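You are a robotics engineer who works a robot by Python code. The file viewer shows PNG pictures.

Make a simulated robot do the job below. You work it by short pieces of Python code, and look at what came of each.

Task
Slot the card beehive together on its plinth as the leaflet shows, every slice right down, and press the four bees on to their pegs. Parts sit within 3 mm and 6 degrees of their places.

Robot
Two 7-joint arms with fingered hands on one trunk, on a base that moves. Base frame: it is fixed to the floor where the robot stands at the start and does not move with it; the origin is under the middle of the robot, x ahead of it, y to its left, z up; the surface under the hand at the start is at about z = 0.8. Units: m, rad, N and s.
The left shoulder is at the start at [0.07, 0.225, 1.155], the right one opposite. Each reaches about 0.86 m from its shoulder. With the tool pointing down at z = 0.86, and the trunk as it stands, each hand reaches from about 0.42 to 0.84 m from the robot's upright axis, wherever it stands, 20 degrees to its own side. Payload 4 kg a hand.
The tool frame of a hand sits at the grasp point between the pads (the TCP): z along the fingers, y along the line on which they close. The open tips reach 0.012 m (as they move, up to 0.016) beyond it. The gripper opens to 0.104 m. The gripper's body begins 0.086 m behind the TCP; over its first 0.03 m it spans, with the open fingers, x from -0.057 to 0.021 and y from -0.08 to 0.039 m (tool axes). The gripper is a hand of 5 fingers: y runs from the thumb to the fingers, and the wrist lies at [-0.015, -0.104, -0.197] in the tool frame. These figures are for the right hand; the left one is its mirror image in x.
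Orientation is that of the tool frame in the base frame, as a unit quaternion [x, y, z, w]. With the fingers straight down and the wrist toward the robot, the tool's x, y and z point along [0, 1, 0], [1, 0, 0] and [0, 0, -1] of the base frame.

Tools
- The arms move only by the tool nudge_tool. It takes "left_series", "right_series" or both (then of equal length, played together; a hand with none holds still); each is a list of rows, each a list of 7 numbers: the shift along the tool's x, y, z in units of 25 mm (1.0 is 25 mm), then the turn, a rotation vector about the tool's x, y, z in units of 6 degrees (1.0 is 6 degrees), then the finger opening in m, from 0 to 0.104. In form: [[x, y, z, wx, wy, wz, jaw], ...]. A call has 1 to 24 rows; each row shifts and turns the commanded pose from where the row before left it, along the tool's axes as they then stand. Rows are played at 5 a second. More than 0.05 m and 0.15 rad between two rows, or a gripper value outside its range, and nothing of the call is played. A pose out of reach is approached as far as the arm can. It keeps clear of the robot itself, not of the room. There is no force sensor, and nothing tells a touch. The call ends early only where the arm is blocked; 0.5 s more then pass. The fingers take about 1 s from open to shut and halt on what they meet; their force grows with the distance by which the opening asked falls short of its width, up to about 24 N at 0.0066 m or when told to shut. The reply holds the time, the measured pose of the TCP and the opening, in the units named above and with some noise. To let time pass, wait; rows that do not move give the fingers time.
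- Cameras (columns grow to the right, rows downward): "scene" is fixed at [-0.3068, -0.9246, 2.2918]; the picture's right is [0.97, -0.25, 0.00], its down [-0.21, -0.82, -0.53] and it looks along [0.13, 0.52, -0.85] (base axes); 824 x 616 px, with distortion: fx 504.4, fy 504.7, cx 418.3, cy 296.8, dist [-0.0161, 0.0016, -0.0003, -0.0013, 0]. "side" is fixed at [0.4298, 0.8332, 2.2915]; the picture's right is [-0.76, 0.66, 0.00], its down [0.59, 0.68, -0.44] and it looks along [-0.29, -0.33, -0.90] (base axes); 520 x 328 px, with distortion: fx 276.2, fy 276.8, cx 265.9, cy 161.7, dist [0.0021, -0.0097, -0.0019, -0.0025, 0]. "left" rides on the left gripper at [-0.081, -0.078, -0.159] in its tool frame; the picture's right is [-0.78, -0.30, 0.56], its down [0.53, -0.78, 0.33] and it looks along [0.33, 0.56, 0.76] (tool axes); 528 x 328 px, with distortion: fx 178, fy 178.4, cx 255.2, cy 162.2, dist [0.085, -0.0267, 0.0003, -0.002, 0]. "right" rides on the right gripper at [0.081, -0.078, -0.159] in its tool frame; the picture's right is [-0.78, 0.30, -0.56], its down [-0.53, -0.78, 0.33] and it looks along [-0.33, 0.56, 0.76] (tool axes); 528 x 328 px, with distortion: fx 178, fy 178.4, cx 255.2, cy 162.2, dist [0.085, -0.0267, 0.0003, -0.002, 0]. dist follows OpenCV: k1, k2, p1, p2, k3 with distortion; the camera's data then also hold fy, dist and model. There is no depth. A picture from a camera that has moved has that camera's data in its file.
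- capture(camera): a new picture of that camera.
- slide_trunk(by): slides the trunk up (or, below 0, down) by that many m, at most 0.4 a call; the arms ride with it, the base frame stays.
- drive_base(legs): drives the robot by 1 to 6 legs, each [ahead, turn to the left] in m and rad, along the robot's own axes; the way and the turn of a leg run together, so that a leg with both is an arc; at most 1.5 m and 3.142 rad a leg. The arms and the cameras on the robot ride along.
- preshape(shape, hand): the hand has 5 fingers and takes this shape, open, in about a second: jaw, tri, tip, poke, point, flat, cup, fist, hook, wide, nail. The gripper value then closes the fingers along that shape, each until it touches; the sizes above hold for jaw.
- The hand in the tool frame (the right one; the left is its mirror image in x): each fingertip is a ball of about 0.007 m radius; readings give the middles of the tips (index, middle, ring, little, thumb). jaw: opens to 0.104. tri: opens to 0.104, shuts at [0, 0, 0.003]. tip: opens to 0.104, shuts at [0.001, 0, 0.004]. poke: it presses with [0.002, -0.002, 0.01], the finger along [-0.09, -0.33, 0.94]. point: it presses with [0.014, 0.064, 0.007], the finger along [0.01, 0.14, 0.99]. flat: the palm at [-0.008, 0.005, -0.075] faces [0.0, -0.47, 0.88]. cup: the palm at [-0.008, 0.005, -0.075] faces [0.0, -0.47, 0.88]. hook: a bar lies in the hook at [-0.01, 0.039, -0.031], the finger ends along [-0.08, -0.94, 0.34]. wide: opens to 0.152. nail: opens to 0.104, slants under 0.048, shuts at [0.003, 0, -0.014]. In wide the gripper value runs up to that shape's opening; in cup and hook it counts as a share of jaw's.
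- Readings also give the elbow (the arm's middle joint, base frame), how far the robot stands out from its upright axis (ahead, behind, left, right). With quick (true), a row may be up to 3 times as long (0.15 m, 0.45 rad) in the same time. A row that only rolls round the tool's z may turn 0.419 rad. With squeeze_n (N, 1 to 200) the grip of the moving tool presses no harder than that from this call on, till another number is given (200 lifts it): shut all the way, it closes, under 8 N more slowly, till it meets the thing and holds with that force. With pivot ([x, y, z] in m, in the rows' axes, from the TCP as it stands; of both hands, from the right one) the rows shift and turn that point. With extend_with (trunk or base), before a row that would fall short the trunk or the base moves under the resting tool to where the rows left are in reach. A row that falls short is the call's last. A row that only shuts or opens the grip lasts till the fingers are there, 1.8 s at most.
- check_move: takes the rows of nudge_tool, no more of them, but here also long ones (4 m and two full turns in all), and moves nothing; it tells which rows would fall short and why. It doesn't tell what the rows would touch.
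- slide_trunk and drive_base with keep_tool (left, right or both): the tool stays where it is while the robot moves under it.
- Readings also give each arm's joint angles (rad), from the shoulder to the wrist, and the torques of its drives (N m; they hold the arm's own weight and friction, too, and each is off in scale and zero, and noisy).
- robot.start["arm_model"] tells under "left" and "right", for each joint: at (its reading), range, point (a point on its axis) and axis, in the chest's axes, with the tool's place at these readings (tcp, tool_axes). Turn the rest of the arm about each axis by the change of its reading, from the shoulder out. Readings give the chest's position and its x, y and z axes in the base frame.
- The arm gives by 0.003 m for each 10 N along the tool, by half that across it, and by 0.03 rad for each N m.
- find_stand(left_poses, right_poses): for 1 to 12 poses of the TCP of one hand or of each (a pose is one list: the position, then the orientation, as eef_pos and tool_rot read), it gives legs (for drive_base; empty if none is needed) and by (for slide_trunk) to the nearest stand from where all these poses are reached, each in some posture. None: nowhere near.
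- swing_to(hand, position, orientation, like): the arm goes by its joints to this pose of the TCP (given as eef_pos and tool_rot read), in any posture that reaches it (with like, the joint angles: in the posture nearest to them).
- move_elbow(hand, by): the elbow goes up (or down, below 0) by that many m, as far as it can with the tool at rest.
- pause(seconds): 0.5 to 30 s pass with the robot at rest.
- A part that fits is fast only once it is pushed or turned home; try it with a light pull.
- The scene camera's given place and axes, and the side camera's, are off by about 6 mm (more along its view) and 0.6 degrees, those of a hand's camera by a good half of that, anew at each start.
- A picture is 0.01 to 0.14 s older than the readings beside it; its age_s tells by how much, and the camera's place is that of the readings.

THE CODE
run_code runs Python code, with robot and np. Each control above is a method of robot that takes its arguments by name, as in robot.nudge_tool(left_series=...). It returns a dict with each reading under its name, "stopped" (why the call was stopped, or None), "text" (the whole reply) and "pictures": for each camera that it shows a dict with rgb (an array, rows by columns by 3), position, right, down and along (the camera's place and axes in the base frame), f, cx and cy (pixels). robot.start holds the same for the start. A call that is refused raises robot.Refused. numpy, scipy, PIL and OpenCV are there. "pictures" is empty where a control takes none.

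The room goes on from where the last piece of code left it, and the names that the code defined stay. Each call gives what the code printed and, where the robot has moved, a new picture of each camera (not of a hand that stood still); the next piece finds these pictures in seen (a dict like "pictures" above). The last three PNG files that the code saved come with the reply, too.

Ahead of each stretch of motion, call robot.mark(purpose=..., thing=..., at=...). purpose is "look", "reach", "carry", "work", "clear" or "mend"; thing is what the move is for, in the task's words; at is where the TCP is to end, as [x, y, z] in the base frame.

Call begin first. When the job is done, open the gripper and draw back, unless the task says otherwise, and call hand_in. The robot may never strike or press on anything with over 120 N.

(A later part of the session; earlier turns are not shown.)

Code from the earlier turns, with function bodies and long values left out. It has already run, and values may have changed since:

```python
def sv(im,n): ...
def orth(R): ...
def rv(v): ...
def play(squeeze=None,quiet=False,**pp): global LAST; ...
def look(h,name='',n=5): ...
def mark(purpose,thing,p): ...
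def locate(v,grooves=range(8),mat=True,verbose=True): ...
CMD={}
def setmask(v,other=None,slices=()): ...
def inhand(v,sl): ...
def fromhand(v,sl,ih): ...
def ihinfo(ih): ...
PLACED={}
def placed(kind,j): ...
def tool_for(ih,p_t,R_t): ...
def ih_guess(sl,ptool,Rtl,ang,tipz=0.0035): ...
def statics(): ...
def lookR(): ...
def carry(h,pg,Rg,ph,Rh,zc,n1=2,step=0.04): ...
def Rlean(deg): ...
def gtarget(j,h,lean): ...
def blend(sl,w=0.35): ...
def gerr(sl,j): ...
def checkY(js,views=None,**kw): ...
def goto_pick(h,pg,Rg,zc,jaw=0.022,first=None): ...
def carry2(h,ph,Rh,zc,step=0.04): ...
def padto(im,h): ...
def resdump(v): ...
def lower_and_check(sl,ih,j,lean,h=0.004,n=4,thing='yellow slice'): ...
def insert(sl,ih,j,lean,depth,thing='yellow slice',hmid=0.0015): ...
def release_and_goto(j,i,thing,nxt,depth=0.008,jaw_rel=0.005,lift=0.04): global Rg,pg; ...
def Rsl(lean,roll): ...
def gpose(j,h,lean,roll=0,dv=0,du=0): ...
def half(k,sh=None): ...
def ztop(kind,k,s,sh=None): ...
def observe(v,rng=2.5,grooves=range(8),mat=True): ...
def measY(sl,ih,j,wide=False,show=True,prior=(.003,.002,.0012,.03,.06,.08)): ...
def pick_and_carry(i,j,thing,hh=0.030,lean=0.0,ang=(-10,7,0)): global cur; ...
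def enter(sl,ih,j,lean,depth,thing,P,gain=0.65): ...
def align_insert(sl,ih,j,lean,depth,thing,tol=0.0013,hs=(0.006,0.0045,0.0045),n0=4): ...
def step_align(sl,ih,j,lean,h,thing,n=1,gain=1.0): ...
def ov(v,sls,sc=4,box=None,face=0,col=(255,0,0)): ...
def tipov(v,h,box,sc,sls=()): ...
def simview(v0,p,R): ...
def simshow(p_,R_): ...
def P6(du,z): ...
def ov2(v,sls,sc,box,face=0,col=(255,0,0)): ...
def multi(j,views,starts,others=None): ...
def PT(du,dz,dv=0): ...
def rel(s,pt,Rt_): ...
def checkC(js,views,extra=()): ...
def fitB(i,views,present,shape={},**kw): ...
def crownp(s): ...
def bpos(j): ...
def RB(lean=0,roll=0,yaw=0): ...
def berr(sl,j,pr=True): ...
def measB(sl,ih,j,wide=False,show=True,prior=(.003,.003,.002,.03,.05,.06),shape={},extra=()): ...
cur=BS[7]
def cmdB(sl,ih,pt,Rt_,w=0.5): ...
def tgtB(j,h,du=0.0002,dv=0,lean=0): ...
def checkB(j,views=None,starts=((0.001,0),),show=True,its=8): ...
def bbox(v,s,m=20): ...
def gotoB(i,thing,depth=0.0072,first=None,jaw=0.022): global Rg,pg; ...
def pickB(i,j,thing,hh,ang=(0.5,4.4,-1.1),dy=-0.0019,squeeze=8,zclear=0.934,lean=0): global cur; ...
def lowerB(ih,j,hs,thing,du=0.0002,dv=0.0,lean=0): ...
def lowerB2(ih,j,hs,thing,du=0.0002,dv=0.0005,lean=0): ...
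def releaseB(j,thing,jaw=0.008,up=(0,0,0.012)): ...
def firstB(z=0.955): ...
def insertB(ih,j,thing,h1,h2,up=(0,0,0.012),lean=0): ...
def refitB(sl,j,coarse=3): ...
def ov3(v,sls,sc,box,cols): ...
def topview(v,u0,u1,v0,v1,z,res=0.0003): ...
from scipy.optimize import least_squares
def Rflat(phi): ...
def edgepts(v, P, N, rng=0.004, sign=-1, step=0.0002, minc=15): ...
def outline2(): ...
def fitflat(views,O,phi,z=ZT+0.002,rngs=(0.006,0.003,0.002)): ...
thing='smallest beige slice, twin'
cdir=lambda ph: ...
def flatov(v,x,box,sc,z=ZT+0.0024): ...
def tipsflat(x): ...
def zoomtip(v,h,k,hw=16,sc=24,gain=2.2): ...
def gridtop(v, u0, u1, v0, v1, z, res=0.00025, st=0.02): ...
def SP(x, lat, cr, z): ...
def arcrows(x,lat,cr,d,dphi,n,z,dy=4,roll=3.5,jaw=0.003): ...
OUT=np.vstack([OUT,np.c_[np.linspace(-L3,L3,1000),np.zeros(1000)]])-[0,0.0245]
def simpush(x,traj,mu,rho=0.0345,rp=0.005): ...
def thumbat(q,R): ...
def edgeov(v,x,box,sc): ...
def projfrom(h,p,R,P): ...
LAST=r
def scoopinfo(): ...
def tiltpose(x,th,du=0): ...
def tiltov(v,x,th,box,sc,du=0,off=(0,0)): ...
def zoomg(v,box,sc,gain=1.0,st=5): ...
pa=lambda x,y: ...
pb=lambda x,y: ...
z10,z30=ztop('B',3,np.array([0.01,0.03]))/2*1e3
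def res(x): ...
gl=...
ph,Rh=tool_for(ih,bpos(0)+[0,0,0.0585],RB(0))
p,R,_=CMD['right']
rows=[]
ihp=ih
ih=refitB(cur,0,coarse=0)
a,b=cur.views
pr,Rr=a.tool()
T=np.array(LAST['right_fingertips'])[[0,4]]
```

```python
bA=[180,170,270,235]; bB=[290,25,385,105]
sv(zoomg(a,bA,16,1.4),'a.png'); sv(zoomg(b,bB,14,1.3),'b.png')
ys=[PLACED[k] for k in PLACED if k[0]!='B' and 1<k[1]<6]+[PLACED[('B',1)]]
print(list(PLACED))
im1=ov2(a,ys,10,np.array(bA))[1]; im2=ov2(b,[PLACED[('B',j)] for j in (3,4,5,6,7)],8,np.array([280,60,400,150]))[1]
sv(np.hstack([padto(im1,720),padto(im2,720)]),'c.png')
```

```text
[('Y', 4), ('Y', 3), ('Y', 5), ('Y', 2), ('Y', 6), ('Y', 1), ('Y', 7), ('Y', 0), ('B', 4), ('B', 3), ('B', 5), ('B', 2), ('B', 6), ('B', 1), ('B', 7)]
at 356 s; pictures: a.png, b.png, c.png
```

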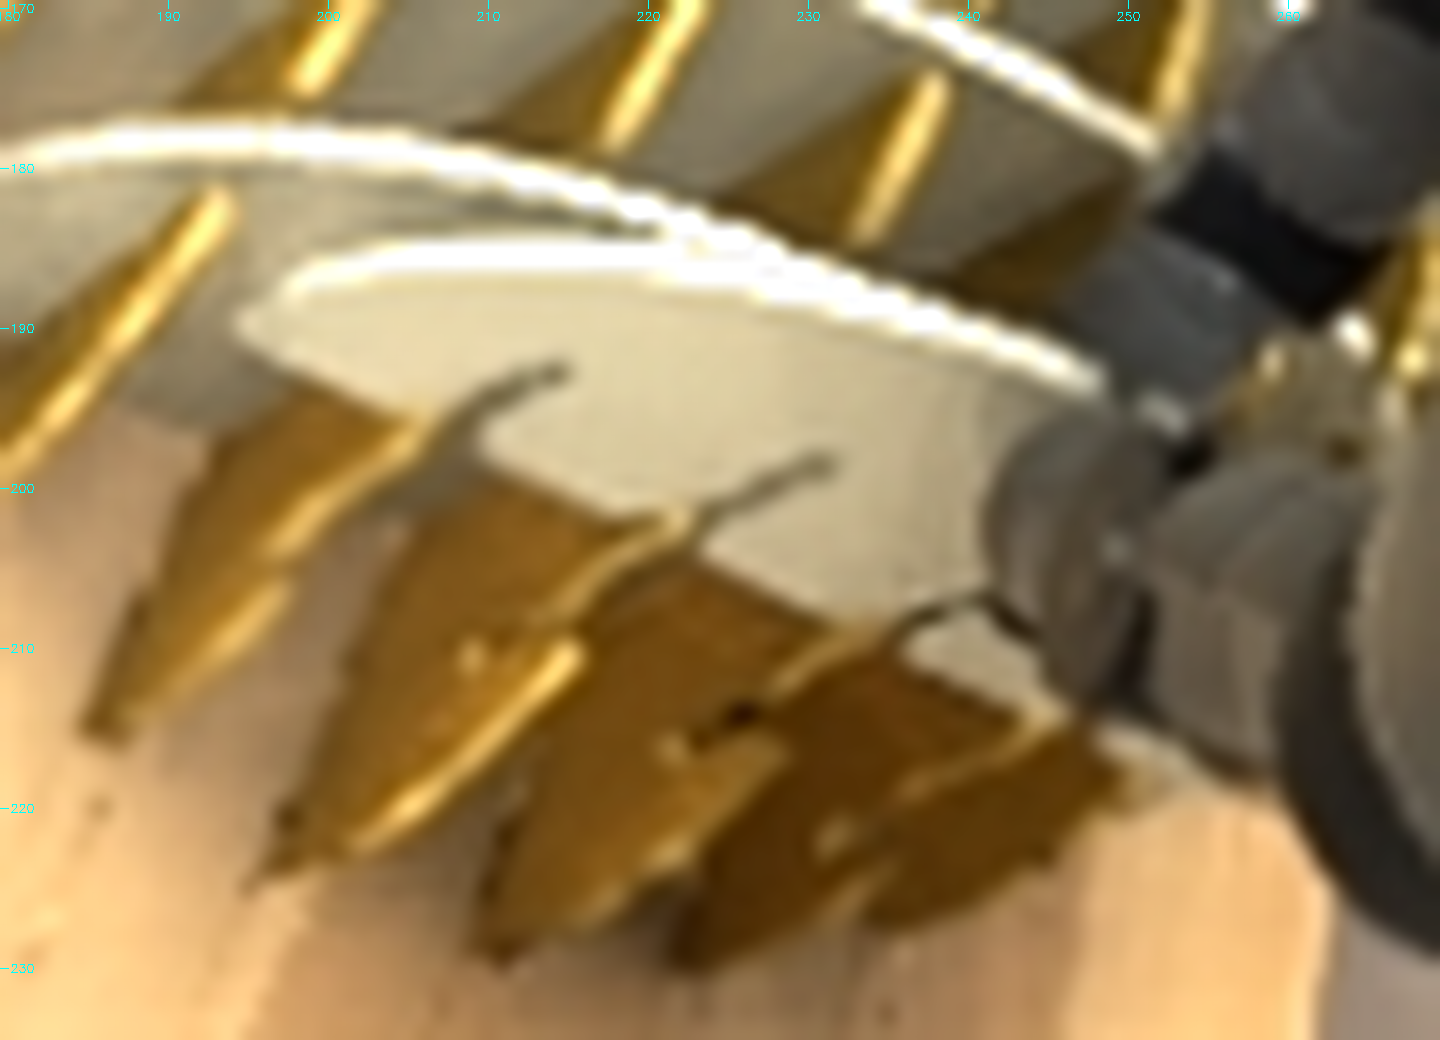

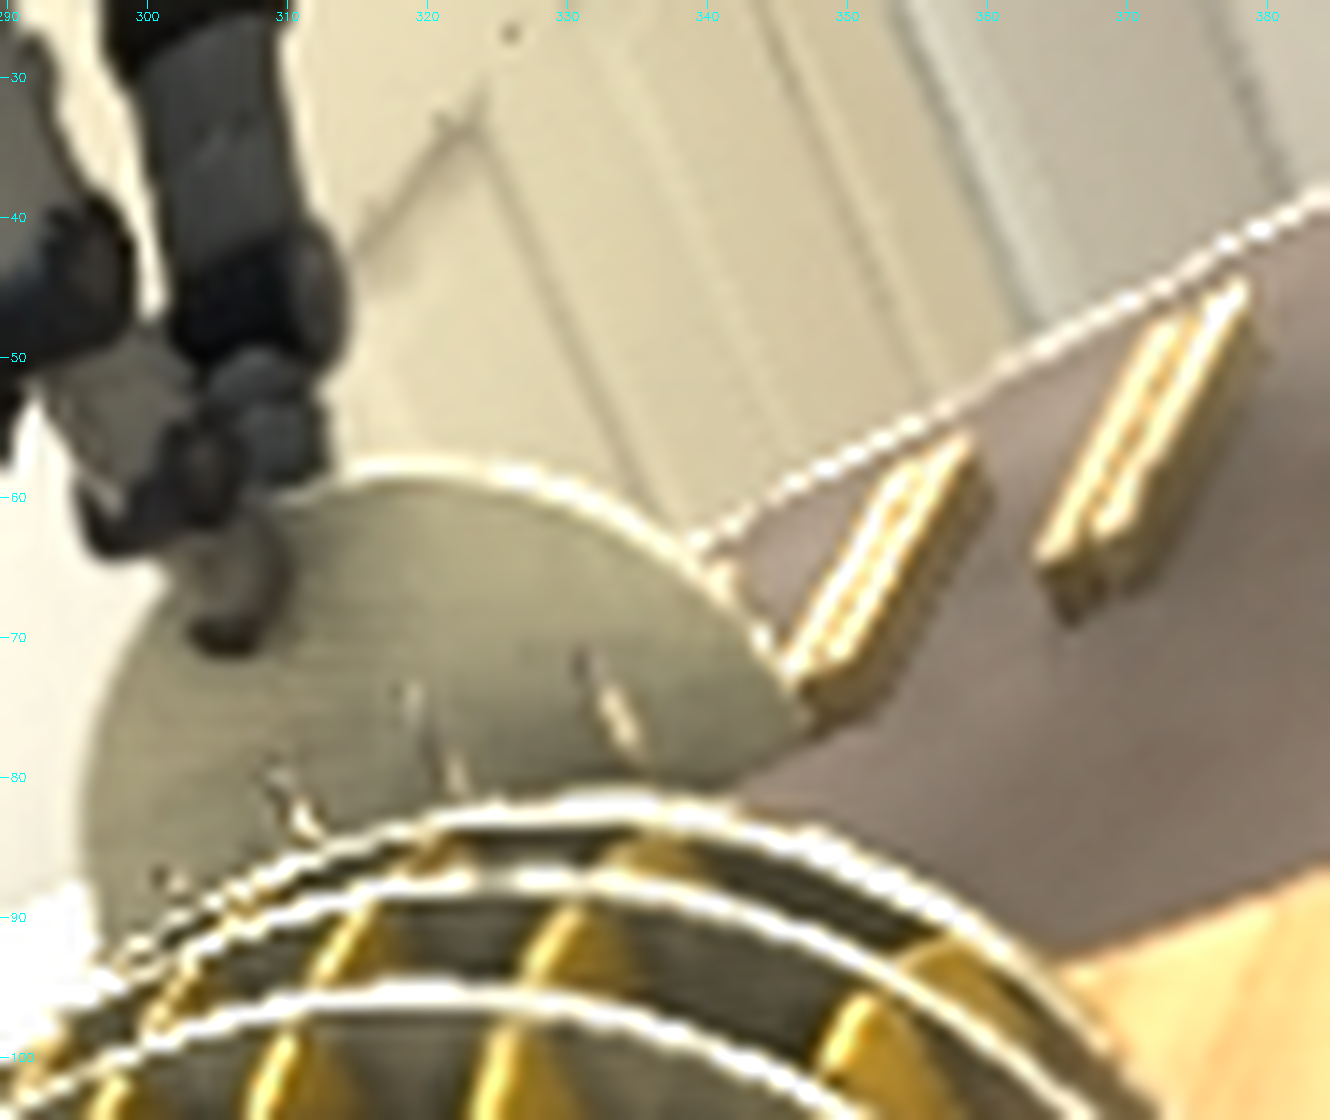

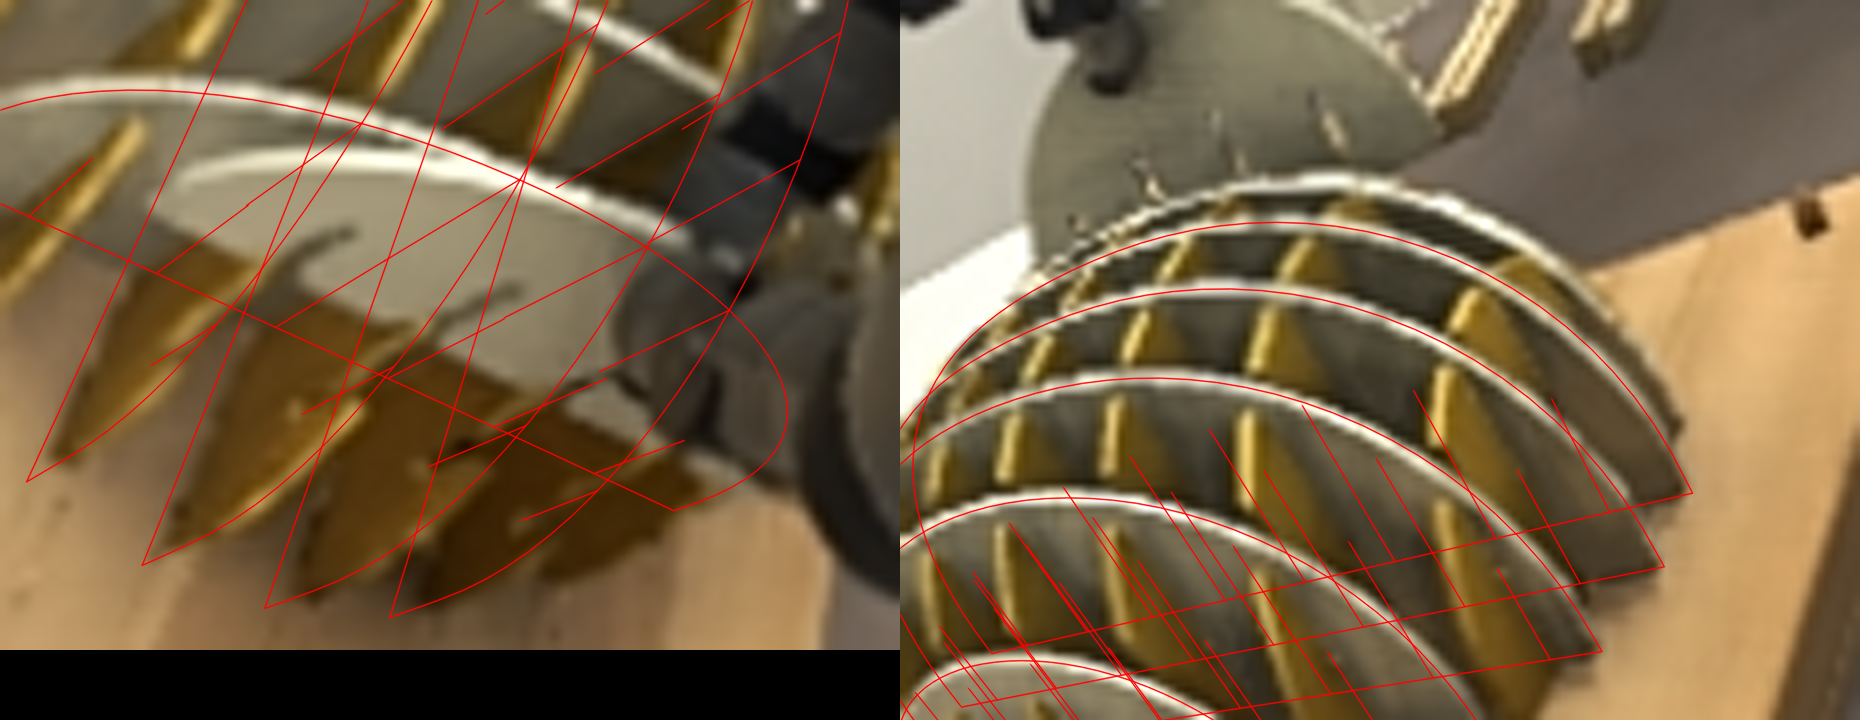

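```python
def handfit(sl,obs,pri=(0.01,0.3)):
    p0_,R0_=sl.p.copy(),sl.R.copy(); Qo=OUT[:1500:5]+[0,0.0245]
    def rs(x):
        p=p0_+x[:3]; R=rv(x[3:6])@R0_; o=[x[:3]/pri[0],x[3:]/pri[1]]
        for v,org,sc,s,pts,cs in obs:
            f=lambda q: np.array(q)/sc-0.5+org
            if pts:
                P=np.array([[s*1.1,y,z] for (y,z),_ in pts])*1e-3; o.append((v.P(p+P@R.T)-np.array([f(q) for _,q in pts])).ravel())
            for sg,q in cs:
                uv=v.P(p+np.c_[np.full(len(Qo),sg*0.0011),Qo]@R.T); d=uv-f(q); i=np.clip(np.argmin((d**2).sum(1)),1,len(d)-2); t=uv[i+1]-uv[i-1]; t/=np.linalg.norm(t); o.append([d[i,0]*t[1]-d[i,1]*t[0]])
        return np.concatenate(o)
    s=least_squares(rs,np.zeros(6),loss='soft_l1',f_scale=0.6,x_scale=[1e-3]*3+[0.02]*3); print(np.round(s.fun[6:],1))
    sl.p=p0_+s.x[:3]; sl.R=rv(s.x[3:6])@R0_
obsA=(a,np.array(bA[:2]),16,-1,[((46.9,0),(235,328)),((26.5,0),(478,452)),((13.5,0),(612,515)),((6.5,0),(698,552)),((-6.5,0),(835,625)),((-13.5,0),(902,655)),((-26.5,0),(1025,715)),((30,z30),(570,368)),((10,z10),(835,460))],[(1,(450,242)),(-1,(450,274)),(-1,(800,307)),(-1,(1050,378)),(1,(1050,358))])
obsB=(b,np.array(bB[:2]),14,1,[((30,z30),(578,650)),((10,z10),(405,682)),((-10,z10),(272,760)),((-30,z30),(160,870)),((46.9,0),(815,732))],[(1,(430,475)),(1,(570,503)),(1,(700,585)),(1,(80,830)),(1,(120,650))])
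for k in range(2): handfit(cur,[obsA,obsB])
berr(cur,0); ih=inhand(a,cur); print(ihinfo(ih))
pr,Rr=a.tool(); T=np.array(LAST['right_fingertips'])[[0,4]]; print('tips in slice',np.round(((pr+T@Rr.T)-cur.p)@cur.R*1e3,1))
sv(np.hstack([padto(np.vstack(ov2(a,[cur],8,bbox(a,cur))),1250),padto(np.vstack(ov2(b,[cur],7,bbox(b,cur))),1250)]),'b.png')
```

```text
[ 0.2  0.4  0.2 -0.1  0.8  0.3  0.1  0.2 -0.1 -0.3  0.  -0.   0.1  0.   0.1 -0.3  0.2  0.4  0.   0.3  0.3 -0.4  0.4  0.3 -0.4  0.5  0.9  0.3  0.9  1.   0.3
 -0.5  0.4 -0.7 -0.8 -0.4  0.   0.2]
[ 0.2  0.4  0.2 -0.1  0.8  0.3  0.1  0.2 -0.1 -0.3  0.  -0.   0.1  0.   0.1 -0.3  0.2  0.4  0.   0.3  0.3 -0.4  0.4  0.3 -0.4  0.5  0.9  0.3  0.9  1.   0.3
 -0.5  0.4 -0.7 -0.8 -0.4  0.   0.2]
B0 bottom: du 0.16  dv(near,mid,far) [4.23 4.1  3.97]  h [58.9 58.  57.1] | crown du 1.21 dv 0.98 h 112.3
inhand p [ 1.1 -2.9 55. ] yaw 3.55 lean 2.94 roll 3.24
tips in slice [[ 6.7  2.2 51.2]
 [-7.8  2.2 51.2]]
(h, sl, p_t, R_t)
at 356 s; pictures: b.png
```

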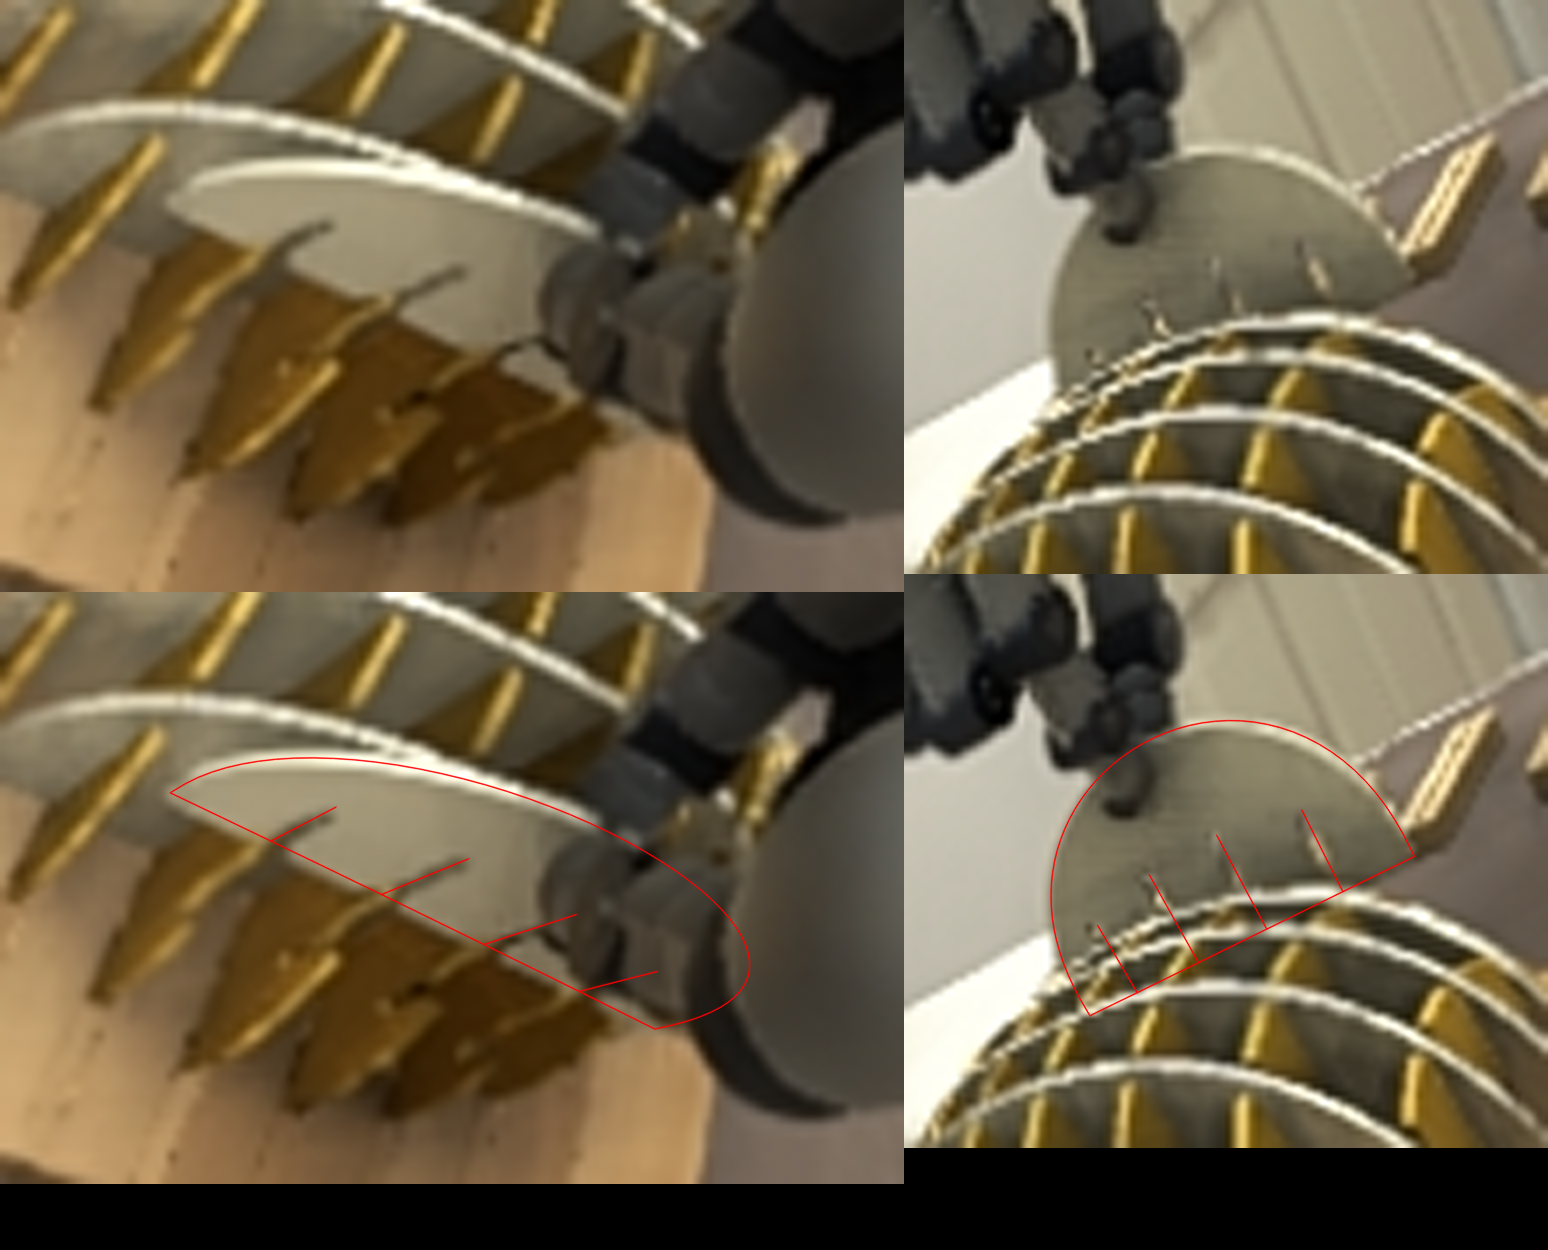

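```python
pl=[cmdB(cur,ih,*tgtB(0,h,0.0002,0.0002,0)) for h in (0.058,0.053,0.046,0.040)]
print([np.round(q[0],4) for q in pl], CMD['right'][0])
mark('work',thing,pl[-1][0]); r=play(right=pl); print(np.array(r['right_fingertips'])[[0,4]].tolist())
a=look('right'); b=look('left'); fromhand(a,cur,ih)
for v in(a,b): setmask(v,slices=[cur]+statics()); locate(v)
fromhand(a,cur,ih); berr(cur,0)
sv(np.hstack([padto(np.vstack(ov2(a,[cur],8,bbox(a,cur))),1250),padto(np.vstack(ov2(b,[cur],7,bbox(b,cur))),1250)]),'b.png')
sv(zoomg(a,bA,16,1.4),'a.png')
```

```text
[array([-0.005 , -0.074 ,  0.9423]), array([-0.005 , -0.074 ,  0.9373]), array([-0.005 , -0.074 ,  0.9303]), array([-0.005 , -0.074 ,  0.9243])] [-0.0042 -0.0742  0.9427]
t 357.1 stopped None
right [-0.0067 -0.0718  0.9226] yaw 86.03 tilt -2.97 roll -2.92 gap 0.0001 q [ 1.47  0.81 -1.56  1.69  1.93 -0.94 -0.79] tq [22.03, -0.11, 4.92, 0.53, 0.51, 0.58, 0.05]
   err mm [-1.6  2.2 -1.7] deg [-0.29  0.04 -0.06]
[[0.001, 0.0064, 0.0041], [0.0001, -0.008, 0.0034]]
locate  right 46 rms 0.76 [ 1.41 -0.15 -0.07 -0.23  0.14 -1.47]
locate  left 49 rms 0.47 [ 1.12  0.18 -0.52  0.22 -0.18 -0.77]
B0 bottom: du -0.11  dv(near,mid,far) [1.56 1.44 1.31]  h [39.4 39.4 39.3] | crown du -0.04 dv 1.55 h 93.7
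at 357 s; pictures: scene, right, side, b.png, a.png
```

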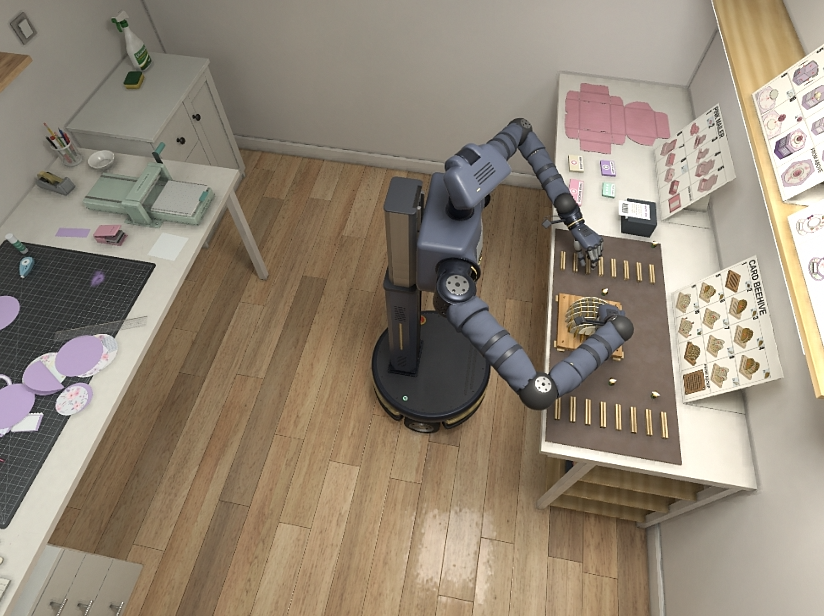

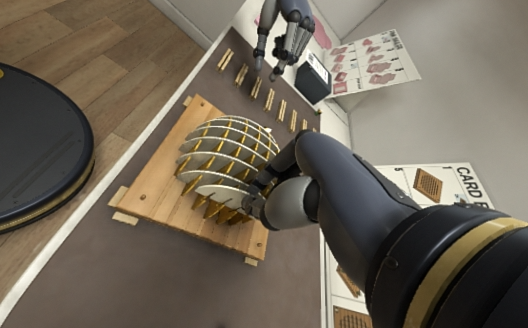

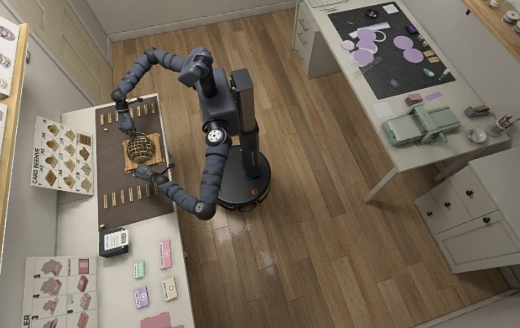

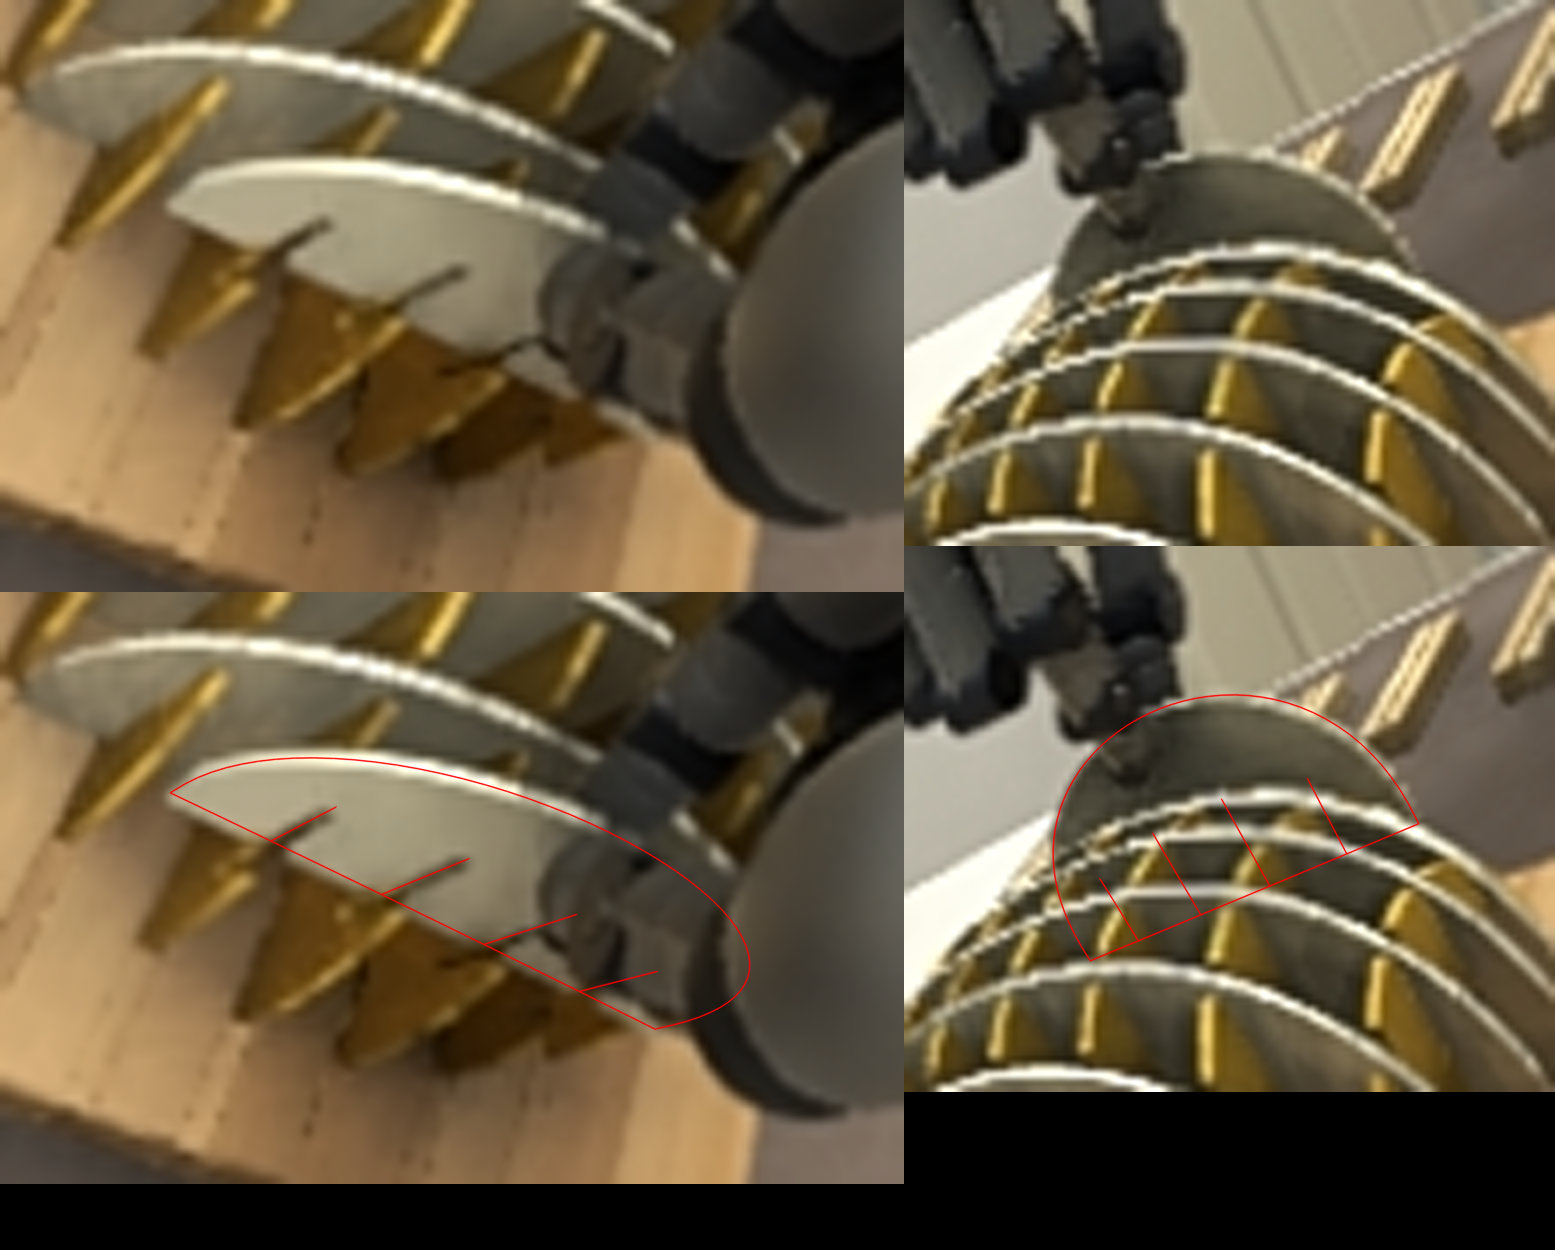

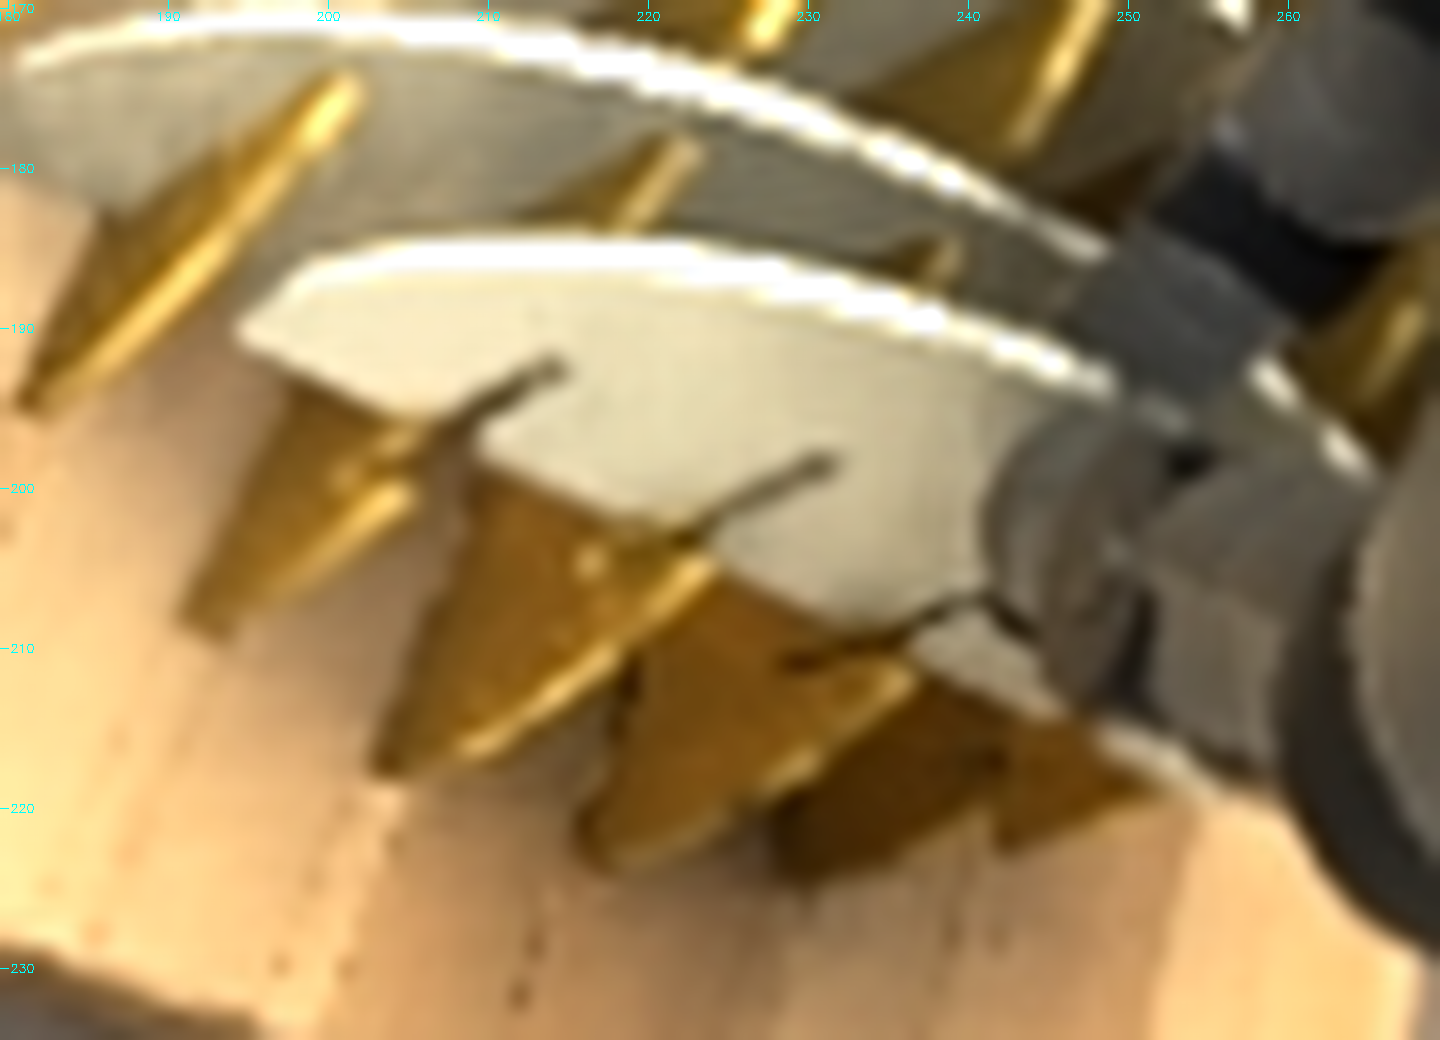

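```python
p,R,_=CMD['right']
rows=[(p+[0.0002,-0.0013,-dz],R,0.0) for dz in (0.002,0.006,0.010,0.014)]
mark('work',thing,rows[-1][0]); r=play(right=rows); print(np.array(r['right_fingertips'])[[0,4]].tolist())
a=look('right'); b=look('left'); fromhand(a,cur,ih)
for v in(a,b): setmask(v,slices=[cur]+statics()); locate(v)
fromhand(a,cur,ih); berr(cur,0)
sv(np.hstack([padto(np.vstack(ov2(a,[cur],8,bbox(a,cur))),1250),padto(np.vstack(ov2(b,[cur],7,bbox(b,cur))),1250)]),'b.png')
sv(zoomg(a,bA,16,1.4),'a.png')
```

```text
t 358.3 stopped None
right [-0.004  -0.0749  0.9084] yaw 85.92 tilt -3.09 roll -2.89 gap 0.001 q [ 1.44  0.81 -1.56  1.68  1.92 -0.93 -0.81] tq [21.98, -0.33, 5.25, 0.45, 0.71, 0.56, -0.03]
   err mm [ 0.9  0.4 -1.9] deg [-0.18  0.07 -0.17]
[[0.001, 0.0064, 0.0041], [0.0001, -0.008, 0.0034]]
locate  right 45 rms 0.71 [-0.14  0.04  0.53  0.04  0.76 -0.47]
locate  left 48 rms 0.45 [ 1.09  0.21 -0.49  0.33 -0.24 -0.86]
B0 bottom: du 0.97  dv(near,mid,far) [-0.95 -1.15 -1.35]  h [25.6 25.5 25.3] | crown du 1.13 dv -1.09 h 79.8
at 358 s; pictures: scene, right, side, b.png, a.png
```

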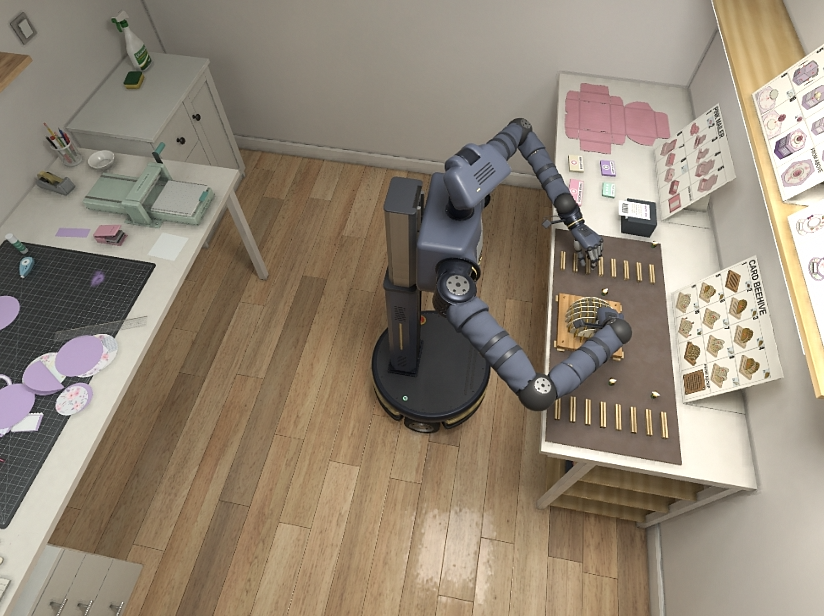

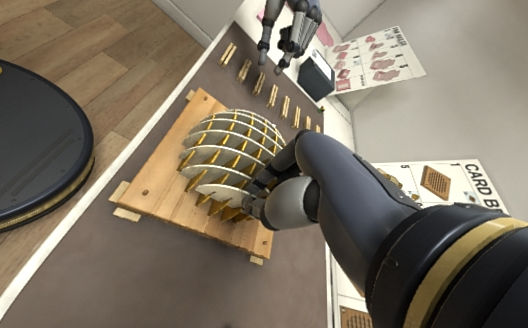

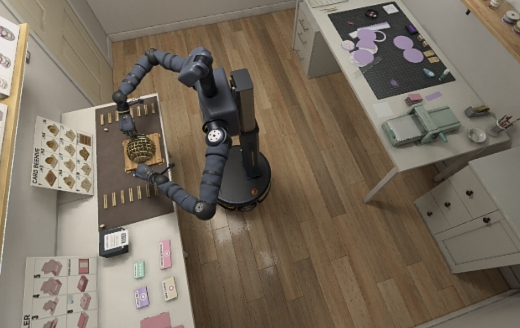

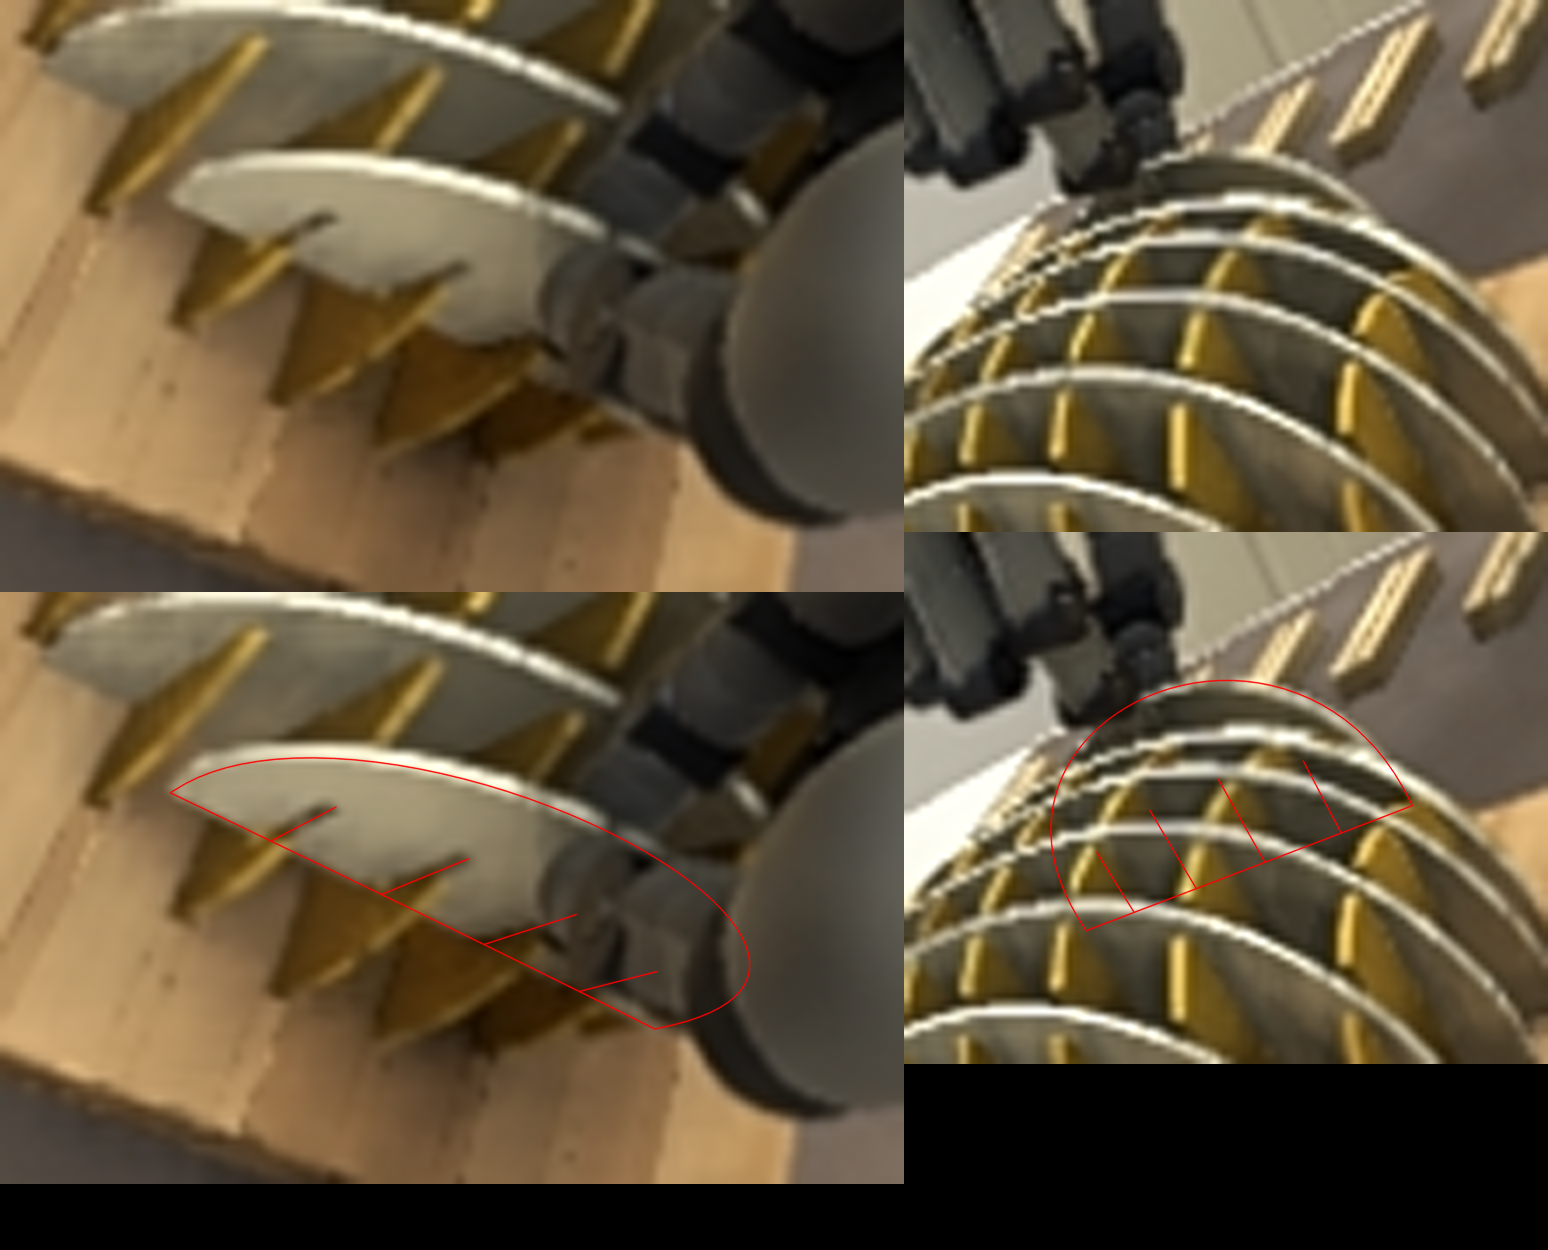

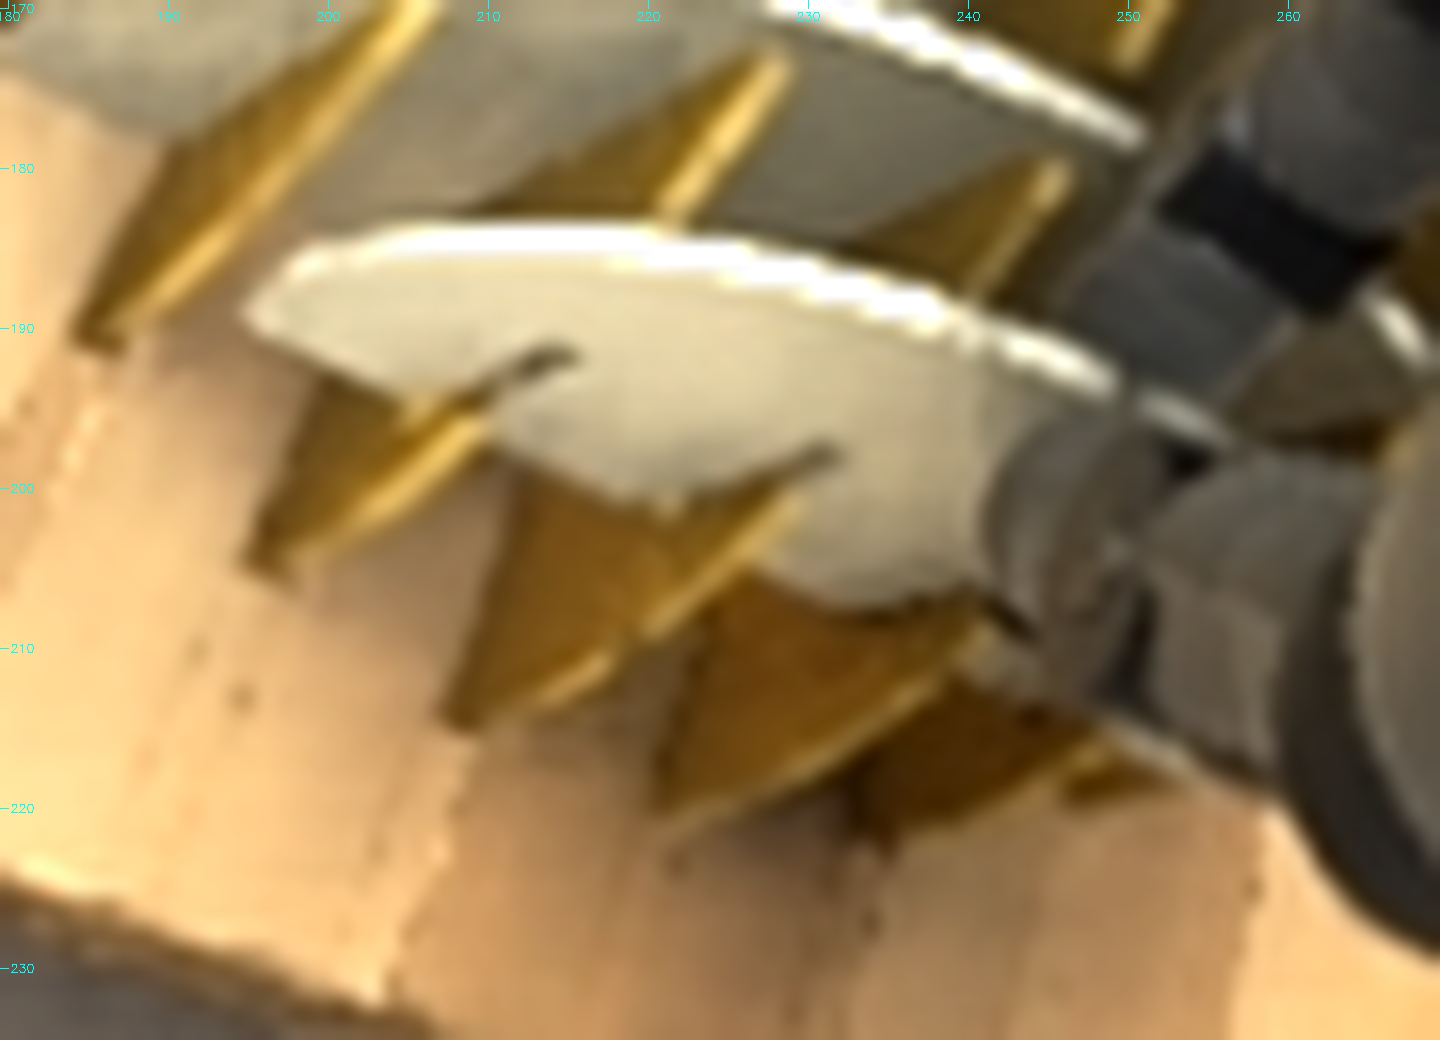

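```python
views=releaseB(0,thing,jaw=0.006,up=(0,-0.001,0.012))
v=views[0]; sv(zoomg(v,[160,150,280,250],12,1.3),'c.png')
```

```text
t 360.2 stopped None
right [-0.0055 -0.0742  0.9219] yaw 86.04 tilt -2.92 roll -3.17 gap 0.0115 q [ 1.46  0.82 -1.55  1.68  1.92 -0.95 -0.8 ] tq [21.95, -0.01, 5.51, -0.07, 0.66, 0.51, 0.06]
   err mm [-0.6  2.  -0.4] deg [-0.36 -0.2  -0.07]
locate  right 46 rms 0.74 [ 0.84 -0.06 -0.06 -0.04  0.76 -0.65]
locate  left 49 rms 0.47 [ 1.06  0.17 -0.47  0.14 -0.21 -0.87]
p [ -2.  -71.9 828.6] yaw 89.57 lean -0.89 roll -0.52 [(11.5, 1067), (0.0, 0)] its 8 last [ 0.02  0.06 -0.14 -0.91  0.41 -0.15] sd [0.1  0.16 0.29 3.49 3.08 1.7 ] {}
B0 bottom: du 1.18  dv(near,mid,far) [1.36 1.37 1.38]  h [-0.5 -0.   0.4] | crown du 0.69 dv 0.52 h 54.3
at 360 s; pictures: scene, right, side, a.png, b.png, c.png
```

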